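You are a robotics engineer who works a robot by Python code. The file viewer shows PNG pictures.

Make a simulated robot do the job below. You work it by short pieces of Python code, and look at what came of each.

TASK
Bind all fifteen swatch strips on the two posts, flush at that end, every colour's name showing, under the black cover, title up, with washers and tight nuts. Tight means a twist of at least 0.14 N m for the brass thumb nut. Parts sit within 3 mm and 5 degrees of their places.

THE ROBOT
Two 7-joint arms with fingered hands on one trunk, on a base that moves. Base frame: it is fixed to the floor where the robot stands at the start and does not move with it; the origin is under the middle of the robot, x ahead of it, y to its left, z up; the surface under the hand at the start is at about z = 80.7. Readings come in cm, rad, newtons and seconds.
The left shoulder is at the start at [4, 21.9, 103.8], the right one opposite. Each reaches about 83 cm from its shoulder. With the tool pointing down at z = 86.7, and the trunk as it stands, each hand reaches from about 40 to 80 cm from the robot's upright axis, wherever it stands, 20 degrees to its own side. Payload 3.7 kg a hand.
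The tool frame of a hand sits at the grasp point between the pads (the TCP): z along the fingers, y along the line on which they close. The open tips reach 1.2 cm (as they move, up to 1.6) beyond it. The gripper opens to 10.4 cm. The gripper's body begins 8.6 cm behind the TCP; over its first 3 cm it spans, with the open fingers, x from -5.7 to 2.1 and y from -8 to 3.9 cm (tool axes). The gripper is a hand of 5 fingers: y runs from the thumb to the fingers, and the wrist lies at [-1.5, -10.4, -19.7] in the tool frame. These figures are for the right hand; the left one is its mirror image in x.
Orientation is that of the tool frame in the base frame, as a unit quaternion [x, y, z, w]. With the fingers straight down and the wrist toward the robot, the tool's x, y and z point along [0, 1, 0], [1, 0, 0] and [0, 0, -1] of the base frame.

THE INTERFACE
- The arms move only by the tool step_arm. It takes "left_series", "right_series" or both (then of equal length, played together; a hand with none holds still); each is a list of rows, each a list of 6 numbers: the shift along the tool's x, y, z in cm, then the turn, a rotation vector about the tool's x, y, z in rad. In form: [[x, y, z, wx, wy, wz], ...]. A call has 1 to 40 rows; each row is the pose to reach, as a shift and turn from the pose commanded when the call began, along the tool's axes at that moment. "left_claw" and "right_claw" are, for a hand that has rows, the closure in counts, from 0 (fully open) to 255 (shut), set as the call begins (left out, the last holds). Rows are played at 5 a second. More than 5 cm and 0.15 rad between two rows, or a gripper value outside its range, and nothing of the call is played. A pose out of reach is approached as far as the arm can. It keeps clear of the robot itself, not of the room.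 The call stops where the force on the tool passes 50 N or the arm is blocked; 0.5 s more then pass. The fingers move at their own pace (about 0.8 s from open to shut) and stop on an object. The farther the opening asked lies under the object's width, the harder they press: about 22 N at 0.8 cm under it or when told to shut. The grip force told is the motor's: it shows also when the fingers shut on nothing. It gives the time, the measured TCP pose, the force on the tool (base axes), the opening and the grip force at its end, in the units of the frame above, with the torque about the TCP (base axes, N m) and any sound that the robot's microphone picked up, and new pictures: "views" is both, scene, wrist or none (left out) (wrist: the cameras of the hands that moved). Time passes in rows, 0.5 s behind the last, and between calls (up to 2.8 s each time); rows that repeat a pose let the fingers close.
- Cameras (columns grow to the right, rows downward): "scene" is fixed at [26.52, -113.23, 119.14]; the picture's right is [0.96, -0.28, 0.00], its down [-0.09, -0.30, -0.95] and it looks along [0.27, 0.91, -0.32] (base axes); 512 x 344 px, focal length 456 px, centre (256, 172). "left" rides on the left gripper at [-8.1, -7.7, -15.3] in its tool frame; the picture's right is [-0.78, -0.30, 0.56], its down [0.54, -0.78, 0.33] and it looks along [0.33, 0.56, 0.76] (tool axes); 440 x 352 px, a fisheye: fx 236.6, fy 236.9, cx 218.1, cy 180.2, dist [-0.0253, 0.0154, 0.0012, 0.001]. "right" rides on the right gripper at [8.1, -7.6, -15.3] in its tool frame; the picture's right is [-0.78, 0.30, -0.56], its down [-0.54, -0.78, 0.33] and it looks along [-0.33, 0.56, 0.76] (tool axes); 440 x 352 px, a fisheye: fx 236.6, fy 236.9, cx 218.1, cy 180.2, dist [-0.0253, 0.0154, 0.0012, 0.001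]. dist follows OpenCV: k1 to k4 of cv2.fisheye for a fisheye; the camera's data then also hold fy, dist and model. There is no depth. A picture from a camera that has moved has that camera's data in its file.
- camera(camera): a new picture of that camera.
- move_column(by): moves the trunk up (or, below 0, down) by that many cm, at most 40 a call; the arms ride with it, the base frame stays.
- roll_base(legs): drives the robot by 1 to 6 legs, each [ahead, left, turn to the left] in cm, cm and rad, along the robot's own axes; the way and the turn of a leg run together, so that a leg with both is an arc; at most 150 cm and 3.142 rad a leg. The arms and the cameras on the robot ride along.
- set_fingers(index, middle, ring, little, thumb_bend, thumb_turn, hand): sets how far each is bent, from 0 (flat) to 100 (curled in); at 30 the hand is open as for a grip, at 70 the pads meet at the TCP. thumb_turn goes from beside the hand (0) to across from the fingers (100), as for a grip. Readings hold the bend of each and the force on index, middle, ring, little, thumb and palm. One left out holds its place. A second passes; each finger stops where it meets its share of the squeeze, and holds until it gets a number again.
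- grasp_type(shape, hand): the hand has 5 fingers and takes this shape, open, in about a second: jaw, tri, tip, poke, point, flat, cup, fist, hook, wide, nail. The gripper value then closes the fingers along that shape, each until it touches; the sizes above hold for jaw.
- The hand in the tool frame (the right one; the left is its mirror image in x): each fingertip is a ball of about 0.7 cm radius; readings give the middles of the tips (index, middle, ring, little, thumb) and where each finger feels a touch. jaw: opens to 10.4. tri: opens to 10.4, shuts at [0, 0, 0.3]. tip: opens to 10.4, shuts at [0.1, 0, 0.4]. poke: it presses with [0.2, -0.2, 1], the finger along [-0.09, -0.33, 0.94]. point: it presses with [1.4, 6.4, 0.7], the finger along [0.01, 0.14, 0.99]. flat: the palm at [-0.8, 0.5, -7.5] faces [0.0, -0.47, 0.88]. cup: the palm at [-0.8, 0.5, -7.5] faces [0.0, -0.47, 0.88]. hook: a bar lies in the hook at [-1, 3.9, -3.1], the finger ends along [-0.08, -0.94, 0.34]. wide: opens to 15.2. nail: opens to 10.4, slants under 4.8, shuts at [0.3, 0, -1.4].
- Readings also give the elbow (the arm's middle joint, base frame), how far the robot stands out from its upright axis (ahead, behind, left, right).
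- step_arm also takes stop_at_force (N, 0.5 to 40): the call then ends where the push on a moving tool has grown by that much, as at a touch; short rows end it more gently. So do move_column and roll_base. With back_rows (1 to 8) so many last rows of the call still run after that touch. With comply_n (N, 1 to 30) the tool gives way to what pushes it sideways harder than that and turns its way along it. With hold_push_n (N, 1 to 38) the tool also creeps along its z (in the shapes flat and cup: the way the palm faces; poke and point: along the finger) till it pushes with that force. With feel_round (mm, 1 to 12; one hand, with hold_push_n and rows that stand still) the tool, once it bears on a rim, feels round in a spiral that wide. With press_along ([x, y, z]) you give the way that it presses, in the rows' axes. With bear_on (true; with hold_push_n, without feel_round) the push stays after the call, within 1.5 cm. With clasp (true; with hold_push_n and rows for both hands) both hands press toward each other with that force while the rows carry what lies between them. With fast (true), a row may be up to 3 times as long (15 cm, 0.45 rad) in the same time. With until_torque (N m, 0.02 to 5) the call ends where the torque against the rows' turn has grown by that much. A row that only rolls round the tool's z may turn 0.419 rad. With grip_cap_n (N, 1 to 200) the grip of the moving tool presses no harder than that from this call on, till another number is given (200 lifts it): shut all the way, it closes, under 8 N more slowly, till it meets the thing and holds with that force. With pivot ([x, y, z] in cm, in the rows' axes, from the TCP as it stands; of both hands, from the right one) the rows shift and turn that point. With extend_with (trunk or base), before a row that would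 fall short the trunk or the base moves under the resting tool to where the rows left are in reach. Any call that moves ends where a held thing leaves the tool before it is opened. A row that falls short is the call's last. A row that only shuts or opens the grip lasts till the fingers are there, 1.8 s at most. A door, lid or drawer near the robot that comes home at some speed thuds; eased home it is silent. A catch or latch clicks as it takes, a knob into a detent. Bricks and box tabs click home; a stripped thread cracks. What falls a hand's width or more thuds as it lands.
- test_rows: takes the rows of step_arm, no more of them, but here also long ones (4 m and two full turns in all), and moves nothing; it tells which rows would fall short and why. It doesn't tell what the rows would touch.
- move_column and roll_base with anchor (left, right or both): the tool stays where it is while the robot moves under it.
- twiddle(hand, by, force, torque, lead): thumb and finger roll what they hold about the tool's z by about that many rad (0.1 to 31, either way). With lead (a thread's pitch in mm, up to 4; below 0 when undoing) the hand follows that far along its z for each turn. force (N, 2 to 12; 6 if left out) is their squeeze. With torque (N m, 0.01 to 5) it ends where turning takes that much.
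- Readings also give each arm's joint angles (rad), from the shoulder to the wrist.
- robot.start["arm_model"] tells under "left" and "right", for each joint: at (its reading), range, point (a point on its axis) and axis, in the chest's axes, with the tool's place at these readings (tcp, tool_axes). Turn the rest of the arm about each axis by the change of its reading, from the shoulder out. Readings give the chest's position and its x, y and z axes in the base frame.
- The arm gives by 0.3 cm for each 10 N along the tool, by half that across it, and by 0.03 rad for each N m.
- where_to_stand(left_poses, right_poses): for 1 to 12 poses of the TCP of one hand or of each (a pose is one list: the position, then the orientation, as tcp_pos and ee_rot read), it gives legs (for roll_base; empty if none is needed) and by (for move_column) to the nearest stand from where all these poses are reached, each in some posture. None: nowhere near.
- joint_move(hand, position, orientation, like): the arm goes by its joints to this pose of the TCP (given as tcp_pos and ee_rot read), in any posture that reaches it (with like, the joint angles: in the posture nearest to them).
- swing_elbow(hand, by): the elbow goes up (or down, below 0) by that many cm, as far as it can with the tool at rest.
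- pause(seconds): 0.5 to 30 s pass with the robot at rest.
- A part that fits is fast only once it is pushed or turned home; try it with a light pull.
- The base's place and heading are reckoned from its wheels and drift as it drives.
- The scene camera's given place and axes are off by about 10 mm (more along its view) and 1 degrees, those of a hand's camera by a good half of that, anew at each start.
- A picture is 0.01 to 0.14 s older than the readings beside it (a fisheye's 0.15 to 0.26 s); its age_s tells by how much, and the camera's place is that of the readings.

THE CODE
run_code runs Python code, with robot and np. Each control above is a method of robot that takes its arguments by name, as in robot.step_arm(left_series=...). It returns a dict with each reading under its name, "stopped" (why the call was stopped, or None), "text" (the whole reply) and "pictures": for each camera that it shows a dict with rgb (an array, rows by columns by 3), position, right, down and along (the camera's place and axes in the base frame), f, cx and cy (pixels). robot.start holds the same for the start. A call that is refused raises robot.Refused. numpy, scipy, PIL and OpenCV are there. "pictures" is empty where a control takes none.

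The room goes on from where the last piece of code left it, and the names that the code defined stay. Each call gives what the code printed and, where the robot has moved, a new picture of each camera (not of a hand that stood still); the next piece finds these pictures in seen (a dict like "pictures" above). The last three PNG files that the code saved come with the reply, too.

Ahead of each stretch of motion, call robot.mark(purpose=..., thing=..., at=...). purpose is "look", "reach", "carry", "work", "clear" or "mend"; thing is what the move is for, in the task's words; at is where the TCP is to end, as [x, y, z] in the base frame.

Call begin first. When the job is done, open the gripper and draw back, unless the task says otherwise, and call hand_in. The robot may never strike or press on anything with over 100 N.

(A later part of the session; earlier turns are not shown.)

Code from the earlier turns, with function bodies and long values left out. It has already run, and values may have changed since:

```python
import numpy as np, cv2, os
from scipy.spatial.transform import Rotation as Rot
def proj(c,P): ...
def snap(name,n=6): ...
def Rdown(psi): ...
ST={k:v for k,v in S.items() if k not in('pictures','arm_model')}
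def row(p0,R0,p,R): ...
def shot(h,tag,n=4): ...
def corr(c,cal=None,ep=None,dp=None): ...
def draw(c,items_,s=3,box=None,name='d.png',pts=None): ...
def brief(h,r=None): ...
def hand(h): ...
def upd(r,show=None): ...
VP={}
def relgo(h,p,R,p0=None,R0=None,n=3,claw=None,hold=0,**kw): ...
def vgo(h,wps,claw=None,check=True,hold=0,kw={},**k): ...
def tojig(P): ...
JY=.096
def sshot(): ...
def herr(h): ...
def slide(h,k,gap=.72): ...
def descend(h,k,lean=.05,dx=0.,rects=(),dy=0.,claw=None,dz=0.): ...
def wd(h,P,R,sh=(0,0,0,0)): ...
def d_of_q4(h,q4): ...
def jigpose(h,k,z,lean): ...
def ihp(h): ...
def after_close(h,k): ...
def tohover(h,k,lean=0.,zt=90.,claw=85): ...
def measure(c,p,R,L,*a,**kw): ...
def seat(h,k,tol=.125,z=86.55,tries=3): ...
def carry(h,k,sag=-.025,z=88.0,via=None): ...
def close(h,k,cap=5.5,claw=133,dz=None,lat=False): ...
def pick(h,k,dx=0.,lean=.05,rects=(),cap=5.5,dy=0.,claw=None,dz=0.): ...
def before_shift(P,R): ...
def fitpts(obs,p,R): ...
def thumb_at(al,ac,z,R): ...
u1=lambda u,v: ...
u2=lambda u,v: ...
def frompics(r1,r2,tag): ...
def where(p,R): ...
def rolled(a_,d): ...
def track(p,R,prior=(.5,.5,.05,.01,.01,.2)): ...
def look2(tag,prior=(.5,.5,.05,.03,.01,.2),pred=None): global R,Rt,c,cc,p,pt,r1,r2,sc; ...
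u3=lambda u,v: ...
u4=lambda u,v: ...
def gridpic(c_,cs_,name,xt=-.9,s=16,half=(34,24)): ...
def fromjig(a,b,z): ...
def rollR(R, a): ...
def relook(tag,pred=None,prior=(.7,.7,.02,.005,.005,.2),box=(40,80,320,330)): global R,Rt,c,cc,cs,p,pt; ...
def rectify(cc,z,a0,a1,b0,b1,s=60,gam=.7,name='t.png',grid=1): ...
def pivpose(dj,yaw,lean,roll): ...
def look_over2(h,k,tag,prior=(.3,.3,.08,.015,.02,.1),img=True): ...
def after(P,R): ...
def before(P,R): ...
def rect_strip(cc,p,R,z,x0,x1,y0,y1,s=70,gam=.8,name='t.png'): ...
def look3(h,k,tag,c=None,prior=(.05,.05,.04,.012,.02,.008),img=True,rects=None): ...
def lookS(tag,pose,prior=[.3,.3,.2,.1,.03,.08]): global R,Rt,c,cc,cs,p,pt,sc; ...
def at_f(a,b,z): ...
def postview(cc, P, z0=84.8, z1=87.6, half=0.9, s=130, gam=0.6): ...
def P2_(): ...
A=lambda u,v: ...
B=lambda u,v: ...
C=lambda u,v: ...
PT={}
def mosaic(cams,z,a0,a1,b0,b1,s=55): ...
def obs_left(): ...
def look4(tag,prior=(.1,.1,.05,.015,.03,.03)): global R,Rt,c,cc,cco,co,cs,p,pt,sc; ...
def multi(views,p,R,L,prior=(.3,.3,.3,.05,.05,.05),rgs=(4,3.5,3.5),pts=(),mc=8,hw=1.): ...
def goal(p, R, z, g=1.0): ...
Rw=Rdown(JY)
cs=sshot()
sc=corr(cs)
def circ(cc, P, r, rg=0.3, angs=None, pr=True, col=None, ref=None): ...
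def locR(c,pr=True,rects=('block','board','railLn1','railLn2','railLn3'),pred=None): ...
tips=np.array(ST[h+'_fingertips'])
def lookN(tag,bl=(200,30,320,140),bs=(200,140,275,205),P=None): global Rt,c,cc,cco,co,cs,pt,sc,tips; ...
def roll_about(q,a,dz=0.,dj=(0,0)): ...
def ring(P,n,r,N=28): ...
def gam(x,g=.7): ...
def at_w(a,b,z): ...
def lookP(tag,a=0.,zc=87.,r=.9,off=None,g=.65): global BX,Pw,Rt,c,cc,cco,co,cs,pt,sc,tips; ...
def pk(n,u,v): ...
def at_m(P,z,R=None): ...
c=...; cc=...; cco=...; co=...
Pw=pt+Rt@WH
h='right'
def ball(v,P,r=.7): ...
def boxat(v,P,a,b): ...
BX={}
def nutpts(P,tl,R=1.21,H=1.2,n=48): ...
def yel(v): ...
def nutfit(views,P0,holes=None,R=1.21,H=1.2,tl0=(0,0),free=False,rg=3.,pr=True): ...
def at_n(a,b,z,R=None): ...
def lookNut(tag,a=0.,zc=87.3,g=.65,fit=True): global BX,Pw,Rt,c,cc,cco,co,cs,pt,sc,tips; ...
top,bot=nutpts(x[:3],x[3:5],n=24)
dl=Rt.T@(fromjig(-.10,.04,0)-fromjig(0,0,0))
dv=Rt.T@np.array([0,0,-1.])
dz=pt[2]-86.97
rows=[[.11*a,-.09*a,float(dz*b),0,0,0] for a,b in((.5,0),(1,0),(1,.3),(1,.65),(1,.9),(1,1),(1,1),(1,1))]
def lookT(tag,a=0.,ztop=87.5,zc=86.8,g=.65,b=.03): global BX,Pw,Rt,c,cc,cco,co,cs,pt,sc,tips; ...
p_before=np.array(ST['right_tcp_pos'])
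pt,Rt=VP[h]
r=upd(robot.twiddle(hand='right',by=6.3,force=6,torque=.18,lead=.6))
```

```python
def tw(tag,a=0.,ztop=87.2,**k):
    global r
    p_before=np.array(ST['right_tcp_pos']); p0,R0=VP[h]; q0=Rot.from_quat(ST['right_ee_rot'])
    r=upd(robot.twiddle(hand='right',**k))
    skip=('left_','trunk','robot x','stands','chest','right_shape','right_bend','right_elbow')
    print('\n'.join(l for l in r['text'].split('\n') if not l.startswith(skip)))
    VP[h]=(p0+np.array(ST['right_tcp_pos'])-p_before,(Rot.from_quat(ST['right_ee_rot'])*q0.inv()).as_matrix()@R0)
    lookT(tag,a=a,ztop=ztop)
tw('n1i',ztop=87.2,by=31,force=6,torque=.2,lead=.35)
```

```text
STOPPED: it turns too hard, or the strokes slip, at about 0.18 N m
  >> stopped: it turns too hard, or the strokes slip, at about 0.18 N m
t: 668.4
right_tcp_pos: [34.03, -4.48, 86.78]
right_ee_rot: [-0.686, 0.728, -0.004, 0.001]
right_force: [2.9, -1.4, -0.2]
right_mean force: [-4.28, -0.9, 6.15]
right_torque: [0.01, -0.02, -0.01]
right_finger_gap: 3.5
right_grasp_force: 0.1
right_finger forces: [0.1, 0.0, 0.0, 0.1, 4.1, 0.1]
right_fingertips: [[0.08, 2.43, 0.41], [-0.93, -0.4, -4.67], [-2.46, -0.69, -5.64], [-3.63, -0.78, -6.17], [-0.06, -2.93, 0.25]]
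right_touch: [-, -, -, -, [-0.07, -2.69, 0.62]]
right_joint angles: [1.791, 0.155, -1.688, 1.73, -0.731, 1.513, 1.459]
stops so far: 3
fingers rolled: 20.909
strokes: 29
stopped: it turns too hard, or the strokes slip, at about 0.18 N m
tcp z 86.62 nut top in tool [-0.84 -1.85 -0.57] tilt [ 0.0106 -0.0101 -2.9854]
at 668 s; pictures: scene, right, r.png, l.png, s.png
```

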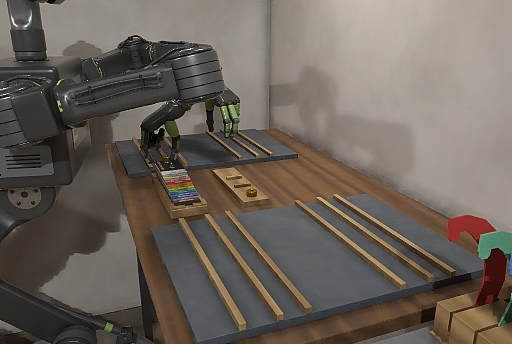

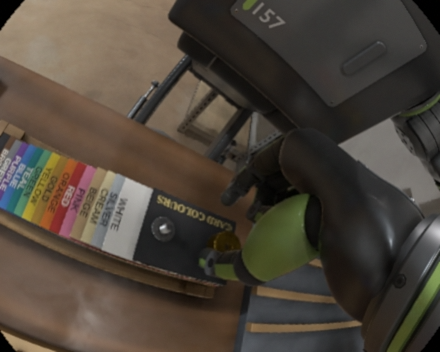

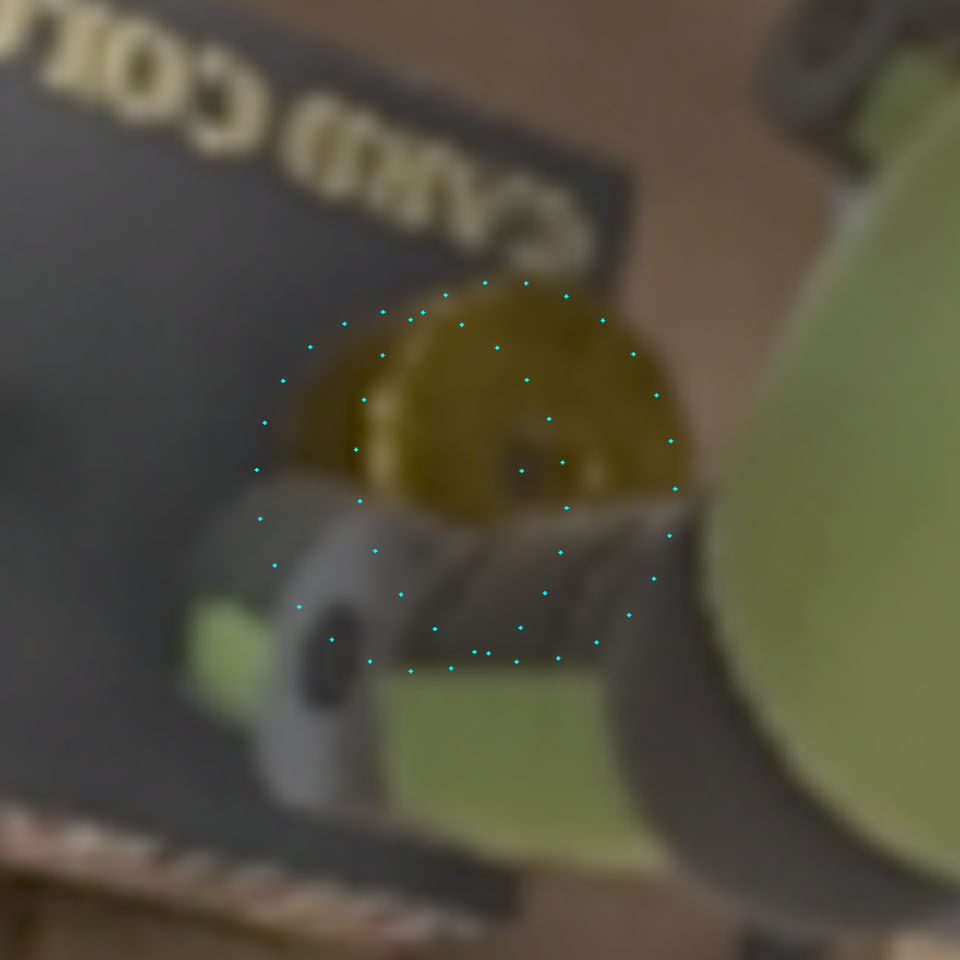

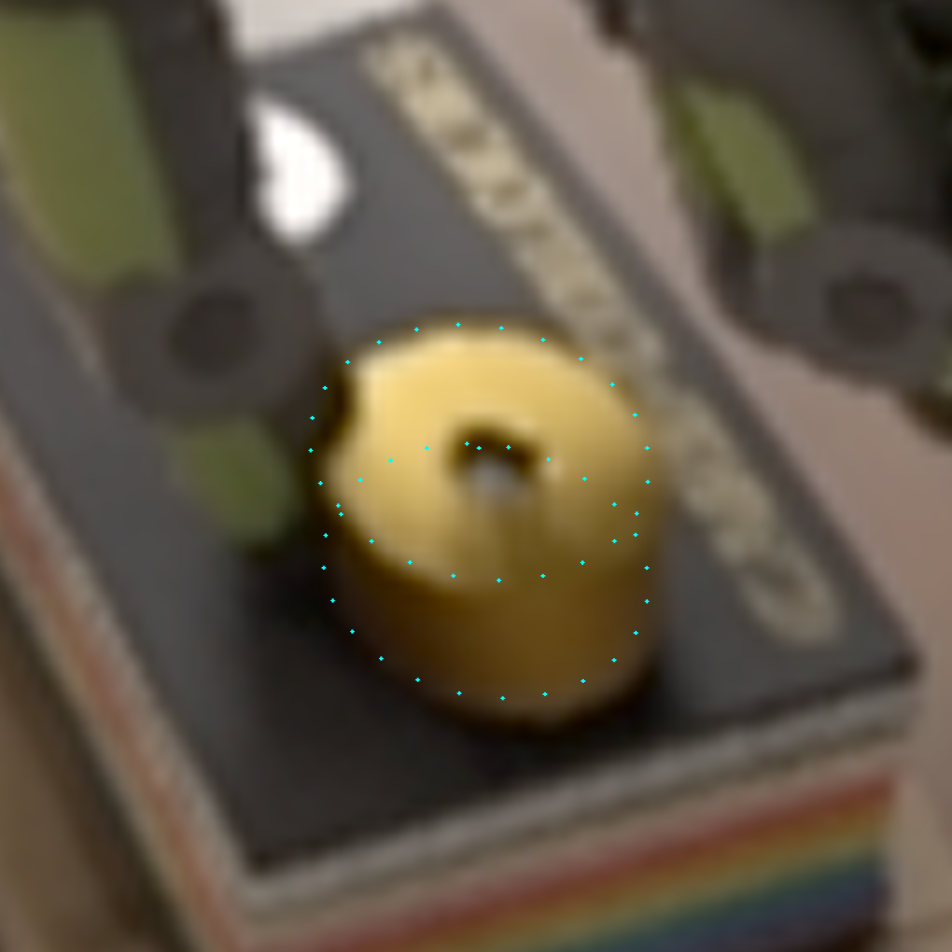

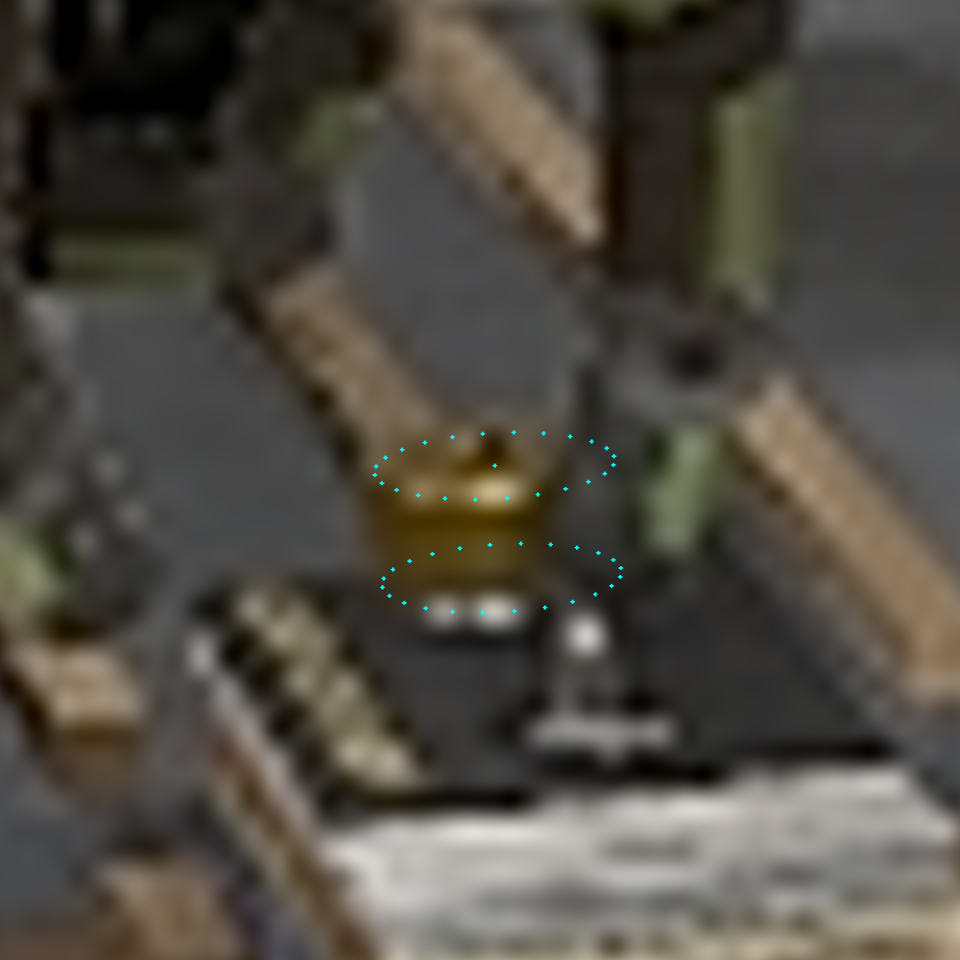

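```python
pt,Rt=VP[h]; p_before=np.array(ST['right_tcp_pos'])
robot.mark(purpose='mend',thing='first brass thumb nut',at=[float(x) for x in fromjig(0,0,86.9)])
psi_now=np.arctan2(Rt[1,1],Rt[0,1]); R1=Rdown(psi_now); print(psi_now)
tgt=fromjig(0,.03,86.85)-R1@np.array([.15,-.03,0])
r=relgo(h,tgt,R1,n=5,claw=165,hold=3,stop_at_force=8); print(r['stopped']); hand(h)
print([l for l in r['text'].split('\n') if 'allow' in l or 'elbow' in l])
lookT('n1j',ztop=87.1)
```

```text
3.0814975533805917
None
{'tcp_pos': [35.66, -3.61, 87.03], 'force': [-0.4, 0.2, 1.1], 'finger_gap': 3.3, 'grasp_force': 0.0, 'bend': [55.0, 93.0, 95.0, 96.0, 58.0, 100.0], 'finger forces': [0.1, 0.0, 0.0, 0.0, 0.0, 0.0], 'fingertips': [[0.04, 2.61, 0.36], [-0.93, -0.4, -4.67], [-2.46, -0.69, -5.64], [-3.63, -0.78, -6.17], [0.0, -2.64, 0.36]]}
['left_elbow: [31.12, 42.47, 108.35]', 'right_elbow: [39.3, -31.13, 109.28]', "right joints allow a turn about the tool's z of: [2.443, -4.538]"]
tcp z 86.83 nut top in tool [ 0.13 -0.15 -0.27] tilt [ 0.0001  0.0012 -2.9848]
at 670 s; pictures: scene, right, r.png, l.png, s.png
```

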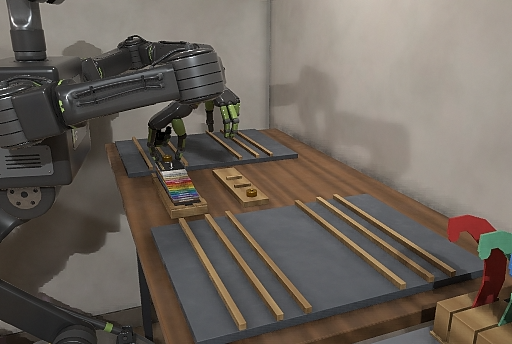

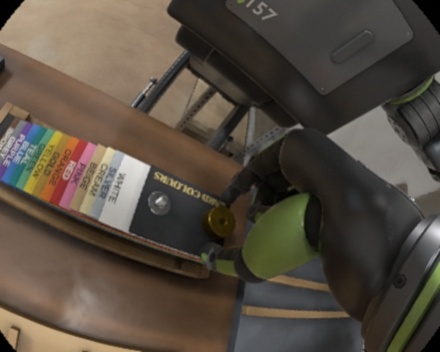

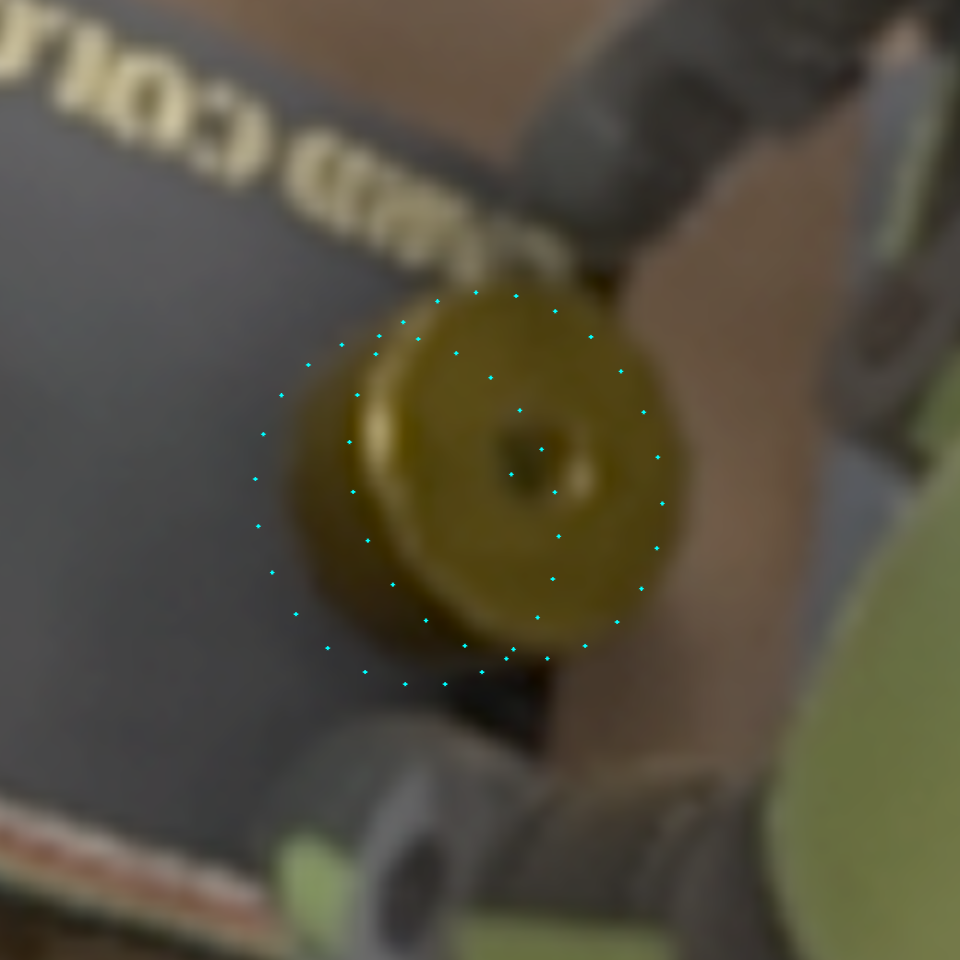

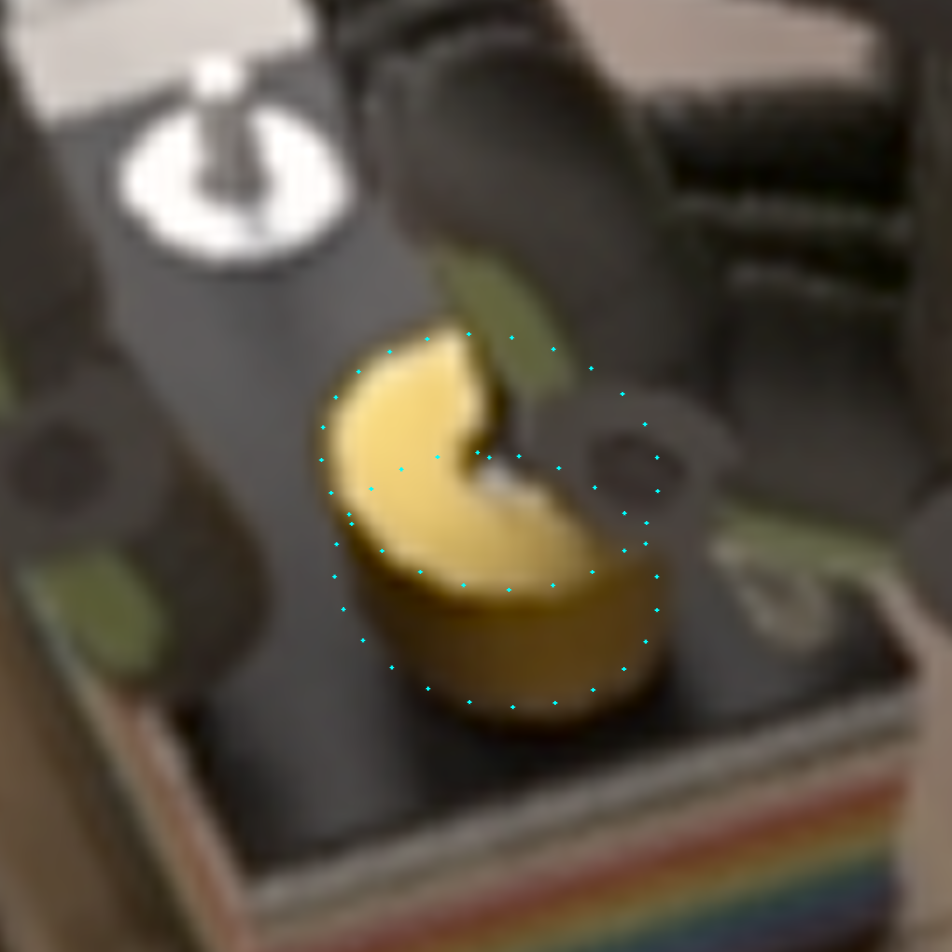

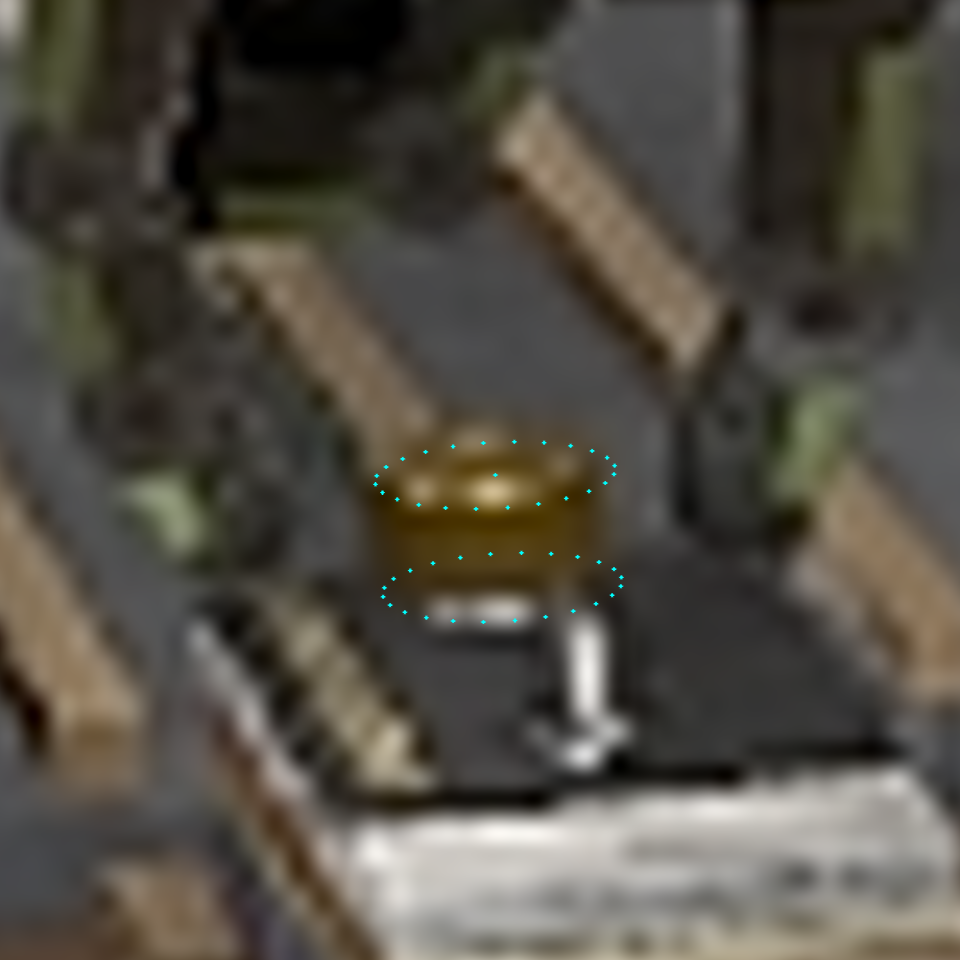

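```python
robot.mark(purpose='work',thing='first brass thumb nut',at=[float(x) for x in fromjig(0,0,86.9)])
def show(r):
    skip=('left_','trunk','robot x','stands','chest','right_shape','right_bend','right_elbow')
    print('\n'.join(l for l in r['text'].split('\n') if not l.startswith(skip)))
def track(p_before,q0,p0,R0):
    VP[h]=(p0+np.array(ST['right_tcp_pos'])-p_before,(Rot.from_quat(ST['right_ee_rot'])*q0.inv()).as_matrix()@R0)
def mv(**k):
    p_before=np.array(ST['right_tcp_pos']); p0,R0=VP[h]; q0=Rot.from_quat(ST['right_ee_rot'])
    r=upd(robot.step_arm(**k)); track(p_before,q0,p0,R0); show(r); print('turned',np.round((q0.inv()*Rot.from_quat(ST['right_ee_rot'])).as_rotvec(),3)); return r
r=mv(right_series=[[0,-.05,.05,0,0,0]]*3,right_claw=255,grip_cap_n=14)
```

```text
t: 671.9
right_tcp_pos: [35.84, -3.56, 87.02]
right_ee_rot: [-0.685, 0.728, 0.001, -0.001]
right_force: [0.7, 1.0, 0.6]
right_mean force: [0.25, 1.3, -0.22]
right_torque: [0.0, -0.05, -0.03]
right_finger_gap: 1.96
right_grasp_force: 6.4
right_finger forces: [5.9, 0.1, 0.0, 0.0, 5.8, 0.0]
right_fingertips: [[-0.06, 1.78, 0.41], [-0.79, -0.32, -5.56], [-2.51, -0.54, -6.36], [-3.56, -0.86, -6.81], [0.03, -1.73, 0.29]]
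right_touch: [[0.16, 1.35, 0.41], -, -, -, [0.24, -1.27, 0.23]]
right_joint angles: [1.778, 0.119, -1.686, 1.628, -0.726, 1.559, 1.415]
right joints allow a turn about the tool's z of: [2.443, -4.538]
stops so far: 3
turned [0. 0. 0.]
at 672 s; pictures: scene, right
```

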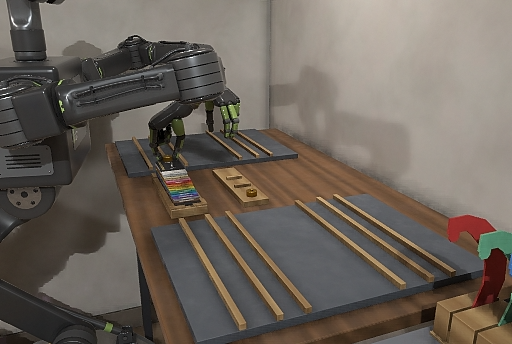

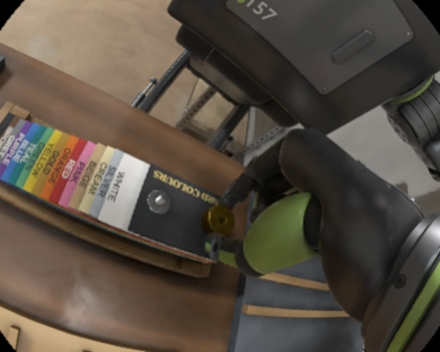

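```python
lookT('n1k',ztop=87.2)
T=[pt+Rt@t for t in tips[[0,4]]]
print([np.round(tojig(t),2) for t in T])
draw(gam(cc,.6),[],s=BX['r'][1],box=BX['r'][0],name='r.png',pts=ball(cc,T[0])+ball(cc,T[1])+[pt+Rt@np.array([.15,0,-.35])])
```

```text
tcp z 86.78 nut top in tool [ 0.18 -0.06 -0.42] tilt [-0.0005  0.0026 -2.9846]
[array([ 0.53,  1.81, 86.38]), array([-0.11, -1.64, 86.49])]
at 672 s; pictures: l.png, s.png, r.png
```

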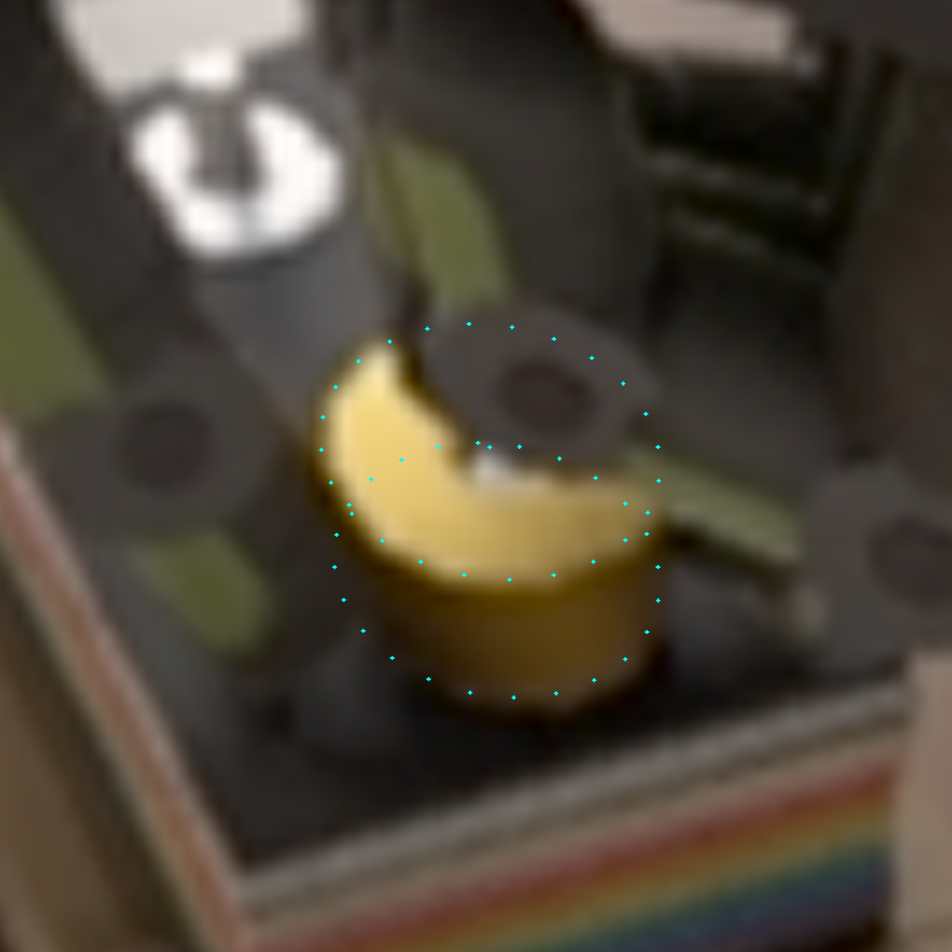

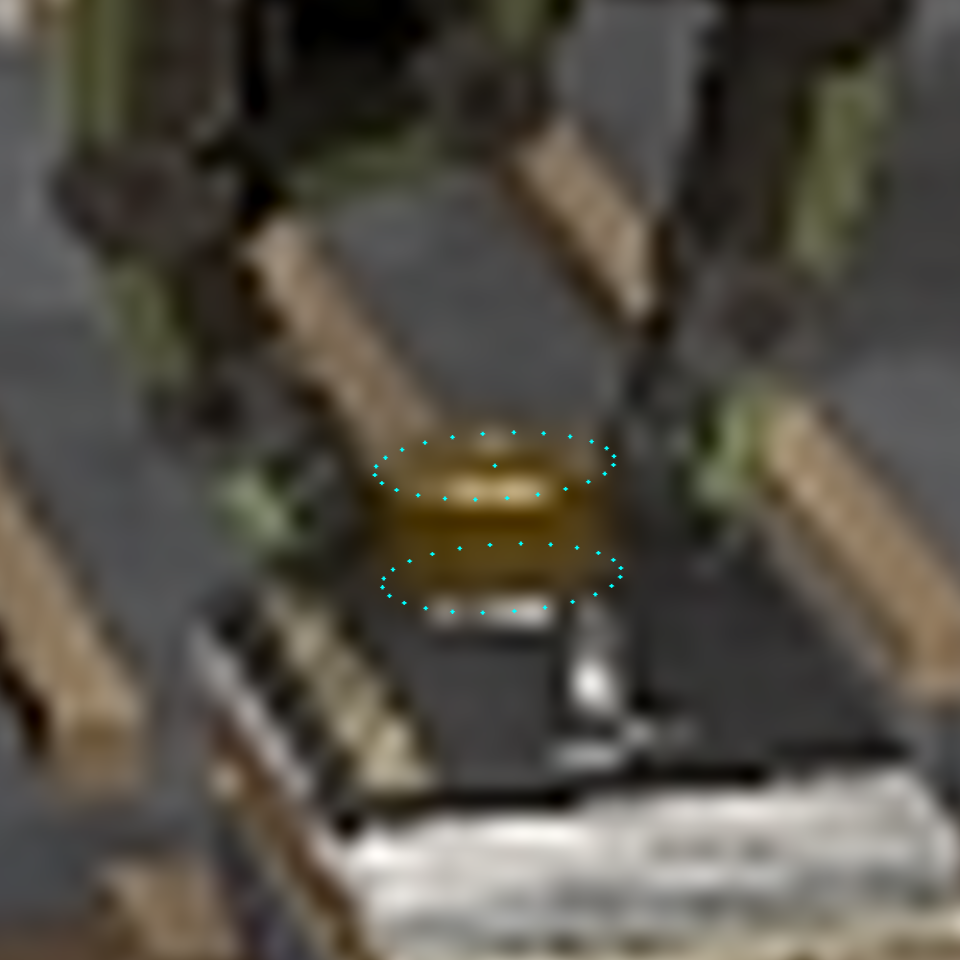

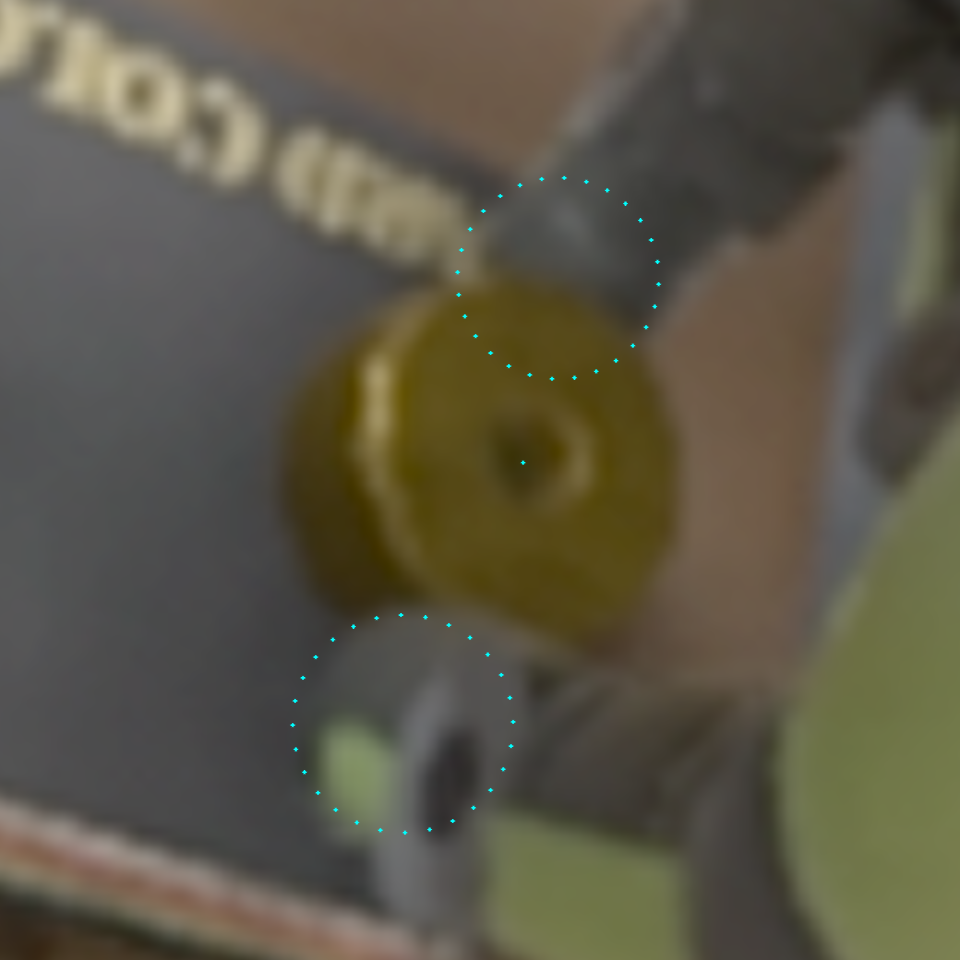

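```python
rows=[[0,0,0,0,0,0]]*2+[[0,0,0,0,0,.07*(i+1)] for i in range(20)]
r=mv(right_series=rows,right_claw=255,grip_cap_n=20,until_torque=.2,pivot=[.1,0,0])
```

```text
STOPPED: stopped in row 12 (right hand): the torque grew by the amount asked; the commanded pose is now the measured one
t: 675.1
right_tcp_pos: [35.89, -3.61, 86.95]
right_ee_rot: [-0.459, 0.888, 0.001, -0.001]
right_force: [0.9, -0.8, -0.3]
right_torque: [0.0, 0.02, 0.28]
right_finger_gap: 1.72
right_grasp_force: 20.0
right_finger forces: [19.4, 0.0, 0.0, 0.0, 20.4, 0.0]
right_fingertips: [[-0.04, 1.61, 0.27], [-0.75, -0.16, -5.82], [-2.52, -0.54, -6.58], [-3.61, -0.61, -7.11], [-0.19, -1.66, 0.23]]
right_touch: [[-0.02, 1.19, 0.28], -, -, -, [-0.09, -1.14, 0.33]]
right_joint angles: [1.824, 0.297, -1.737, 1.803, -0.724, 1.206, 1.827]
right joints allow a turn about the tool's z of: [1.92, -5.236]
stops so far: 3
stopped in row 12 (right hand): the torque grew by the amount asked; the commanded pose is now the measured one
turned [-0.    -0.001  0.556]
at 675 s; pictures: scene, right
```

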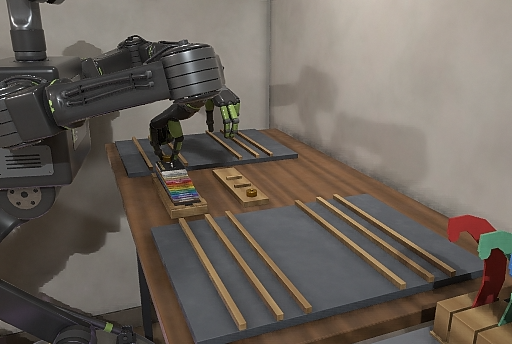

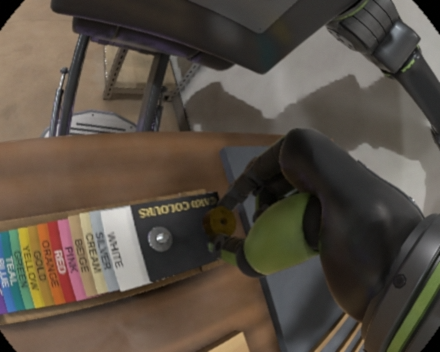

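```python
pt,Rt=VP[h]
PSN=JY+.3; Rnut=Rdown(PSN)
n2=np.array(PT['nut2'],float); print(n2,tojig(n2))
psi_now=np.arctan2(Rt[1,1],Rt[0,1]); print(psi_now)
robot.mark(purpose='clear',thing='first brass thumb nut',at=[float(x) for x in pt+[0,0,2.5]])
r=mv(right_series=[[0,0,0,0,0,0],[0,0,-.1,0,0,0],[0,0,-1.,0,0,0],[0,0,-2.4,0,0,0]],right_claw=158,grip_cap_n=200,stop_at_force=10)
pt,Rt=VP[h]
robot.mark(purpose='reach',thing='second brass thumb nut',at=[float(n2[0]),float(n2[1]),82.5])
r=vgo(h,[(fromjig(-5,-5,90.2),Rdown(psi_now-.7)),(fromjig(-15,-12.5,88.2),Rdown(PSN+.3)),(np.r_[n2[:2],84.3]-Rnut@np.array([.12,0,0]),Rnut)],hold=3); hand(h)
c=shot(h,'n2a',n=6); cs=sshot(); sc=corr(cs); co,cco=obs_left(); cc=locR(c,pred=VP[h]); pt,Rt=VP[h]
print('nut in tool',np.round(Rt.T@(n2-pt),2))
top,bot=nutpts(n2,(0,0),n=24); BX={}
for n,v,a,b,s in(('r',cc,40,45,10),('s',sc,22,16,22)):
    BX[n]=(boxat(v,n2+[0,0,.3],a,b),s); draw(gam(v,.7),[],s=s,box=BX[n][0],name=n+'.png',pts=list(top)+list(bot)+[n2])
draw(gam(cco,.7),[],s=9,box=boxat(cco,fromjig(-2,0,86),55,50),name='l.png',pts=[fromjig(0,0,87.07)])
```

```text
[ 52.31080065 -20.70622574  82.6231047 ] [-18.50504121 -14.95178744  82.6231047 ]
2.524792197346788
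t: 677.4
right_tcp_pos: [35.75, -3.69, 89.43]
right_ee_rot: [-0.457, 0.89, 0.001, 0.0]
right_force: [0.3, 0.4, 0.1]
right_torque: [0.02, -0.01, 0.01]
right_finger_gap: 4.03
right_grasp_force: 0.1
right_finger forces: [0.0, 0.0, 0.0, 0.0, 0.0, 0.1]
right_fingertips: [[-0.05, 2.71, 0.38], [-0.93, -0.45, -4.75], [-2.51, -0.69, -5.56], [-3.68, -0.87, -6.18], [-0.03, -2.77, 0.29]]
right_joint angles: [1.861, 0.302, -1.702, 1.794, -0.688, 1.239, 1.848]
right joints allow a turn about the tool's z of: [1.745, -5.236]
stops so far: 3
turned [ 0.001 -0.002  0.005]
NOT MOVED: right hand would fall short: row 15, 16, 17, 18, 19, 20, 21, 22 (row 15: joint 3, 7 at its end (1 is at the shoulder); short by 1.3 cm and 0.122 rad; another posture of the arm reaches the last pose; with extend_with the robot looks for a place from which the rows are in reach)
right fingertips at the last pose, as now bent (base frame): [[55.2, -19.8, 84.1], [52.7, -21.9, 89.2], [53.0, -23.5, 90.0], [53.4, -24.6, 90.6], [50.1, -22.0, 84.2]]
Traceback (most recent call last):
  File "code249", line 9, in <module>
    r=vgo(h,[(fromjig(-5,-5,90.2),Rdown(psi_now-.7)),(fromjig(-15,-12.5,88.2),Rdown(PSN+.3)),(np.r_[n2[:2],84.3]-Rnut@np.array([.12,0,0]),Rnut)],hold=3); hand(h)
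  File "code38", line 11, in vgo
    if not t.startswith('every'): print('NOT MOVED:',t); raise RuntimeError('out of reach')
                                                         ^^^^^^^^^^^^^^^^^^^^^^^^^^^^^^^^^^
RuntimeError: out of reach
at 677 s; pictures: scene, right
```

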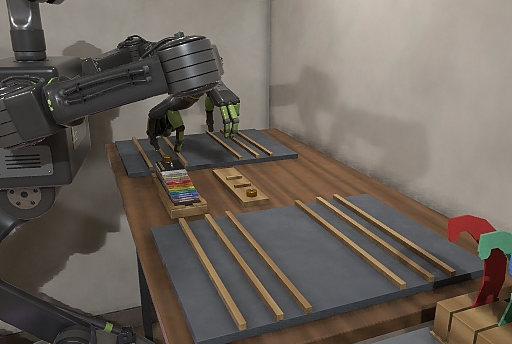

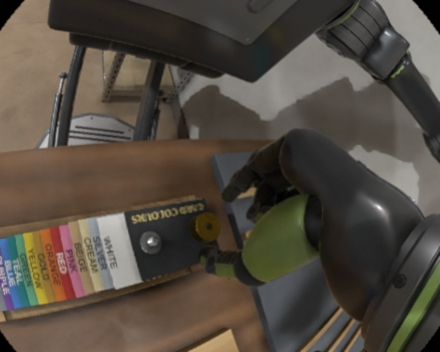

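```python
from scipy.interpolate import PchipInterpolator
pt,Rt=VP[h]; psi_now=np.arctan2(Rt[1,1],Rt[0,1]); PSN=JY+.25; Rnut=Rdown(PSN)
end=np.r_[n2[:2],84.3]-Rnut@np.array([.12,0,0])
W=np.array([pt,fromjig(-6,-2,90.2),fromjig(-13,-7,90.),fromjig(-17.6,-13,88.),end]); ps=PchipInterpolator([0,.22,.52,.8,1],W)
N=33; v=np.minimum(1,np.minimum(np.arange(1,N+1)/3,np.arange(N,0,-1)/4)); s=np.cumsum(v)/v.sum()
rows=[]; prev=np.zeros(3)
for si in s:
    rw=np.array(row(pt,Rt,ps(si),Rdown(psi_now+(PSN+2*np.pi-psi_now)*si))); rv=rw[3:]
    if rv@prev<0 and np.linalg.norm(rv)>1.5: rv=rv*(1-2*np.pi/np.linalg.norm(rv))
    prev=rv; rows.append([float(x) for x in np.r_[rw[:3],rv]])
rows+=[rows[-1]]*3
print(np.round(np.abs(np.diff(np.array(rows),axis=0)).max(0),3),np.round(rows[-1],2))
t=robot.test_rows(right_series=rows)['text']; print(t)
```

```text
[0.53  1.012 0.694 0.    0.    0.135] [  4.12 -23.71   4.87  -0.     0.    -4.11]
every row is in reach
right fingertips at the last pose, as now bent (base frame): [[55.2, -20.0, 84.1], [52.6, -21.9, 89.2], [52.9, -23.5, 90.0], [53.2, -24.7, 90.6], [50.0, -21.8, 84.2]]
at 677 s; pictures: scene
```

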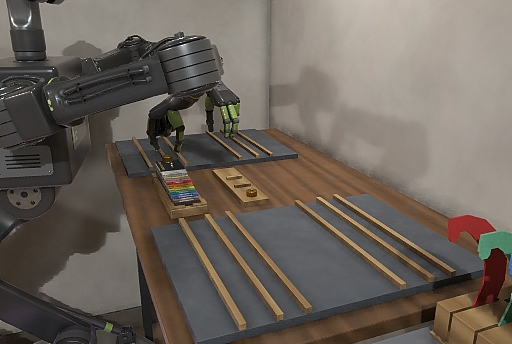

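```python
r=upd(robot.step_arm(right_series=rows)); print(r['stopped']); VP[h]=(end,Rnut); brief(h); hand(h)
c=shot(h,'n2a',n=6); cs=sshot(); sc=corr(cs); co,cco=obs_left(); cc=locR(c,pred=VP[h]); pt,Rt=VP[h]
print('nut in tool',np.round(Rt.T@(n2-pt),2))
top,bot=nutpts(n2,(0,0),n=24); BX={}
for n,v,a,b,s in(('r',cc,40,45,10),('s',sc,22,16,22)):
    BX[n]=(boxat(v,n2+[0,0,.3],a,b),s); draw(gam(v,.7),[],s=s,box=BX[n][0],name=n+'.png',pts=list(top)+list(bot)+[n2])
draw(gam(cco,.7),[],s=9,box=boxat(cco,fromjig(-2,0,86),55,50),name='l.png',pts=[fromjig(0,0,87.07)])
```

```text
None
right t 684.7 p [ 52.68 -20.93  84.35] psi 0.3454 tilt [0.004 0.002] F [0.8, 0.2, -0.6] gap 4.03 grip 0.1 q [ 2.    0.79 -2.05  2.06 -1.93  0.86 -2.14] chest z 102.93
{'tcp_pos': [52.68, -20.93, 84.35], 'force': [0.8, 0.2, -0.6], 'finger_gap': 4.03, 'grasp_force': 0.1, 'bend': [54.0, 93.0, 95.0, 96.0, 55.0, 100.0], 'finger forces': [0.0, 0.0, 0.1, 0.1, 0.0, 0.0], 'fingertips': [[-0.05, 2.71, 0.38], [-0.93, -0.45, -4.75], [-2.51, -0.69, -5.56], [-3.68, -0.87, -6.18], [-0.03, -2.77, 0.29]]}
loc [-0.155  0.159 -0.098 -0.001 -0.001 -0.002] {} {'board': [(0, 48, -0.1), (1, 53, -0.0), (2, 16, 0.0)]} [0.016 0.038 0.037 0.002 0.002 0.001]
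nut in tool [ 0.13 -0.17  1.58]
at 685 s; pictures: scene, right, r.png, s.png, l.png
```

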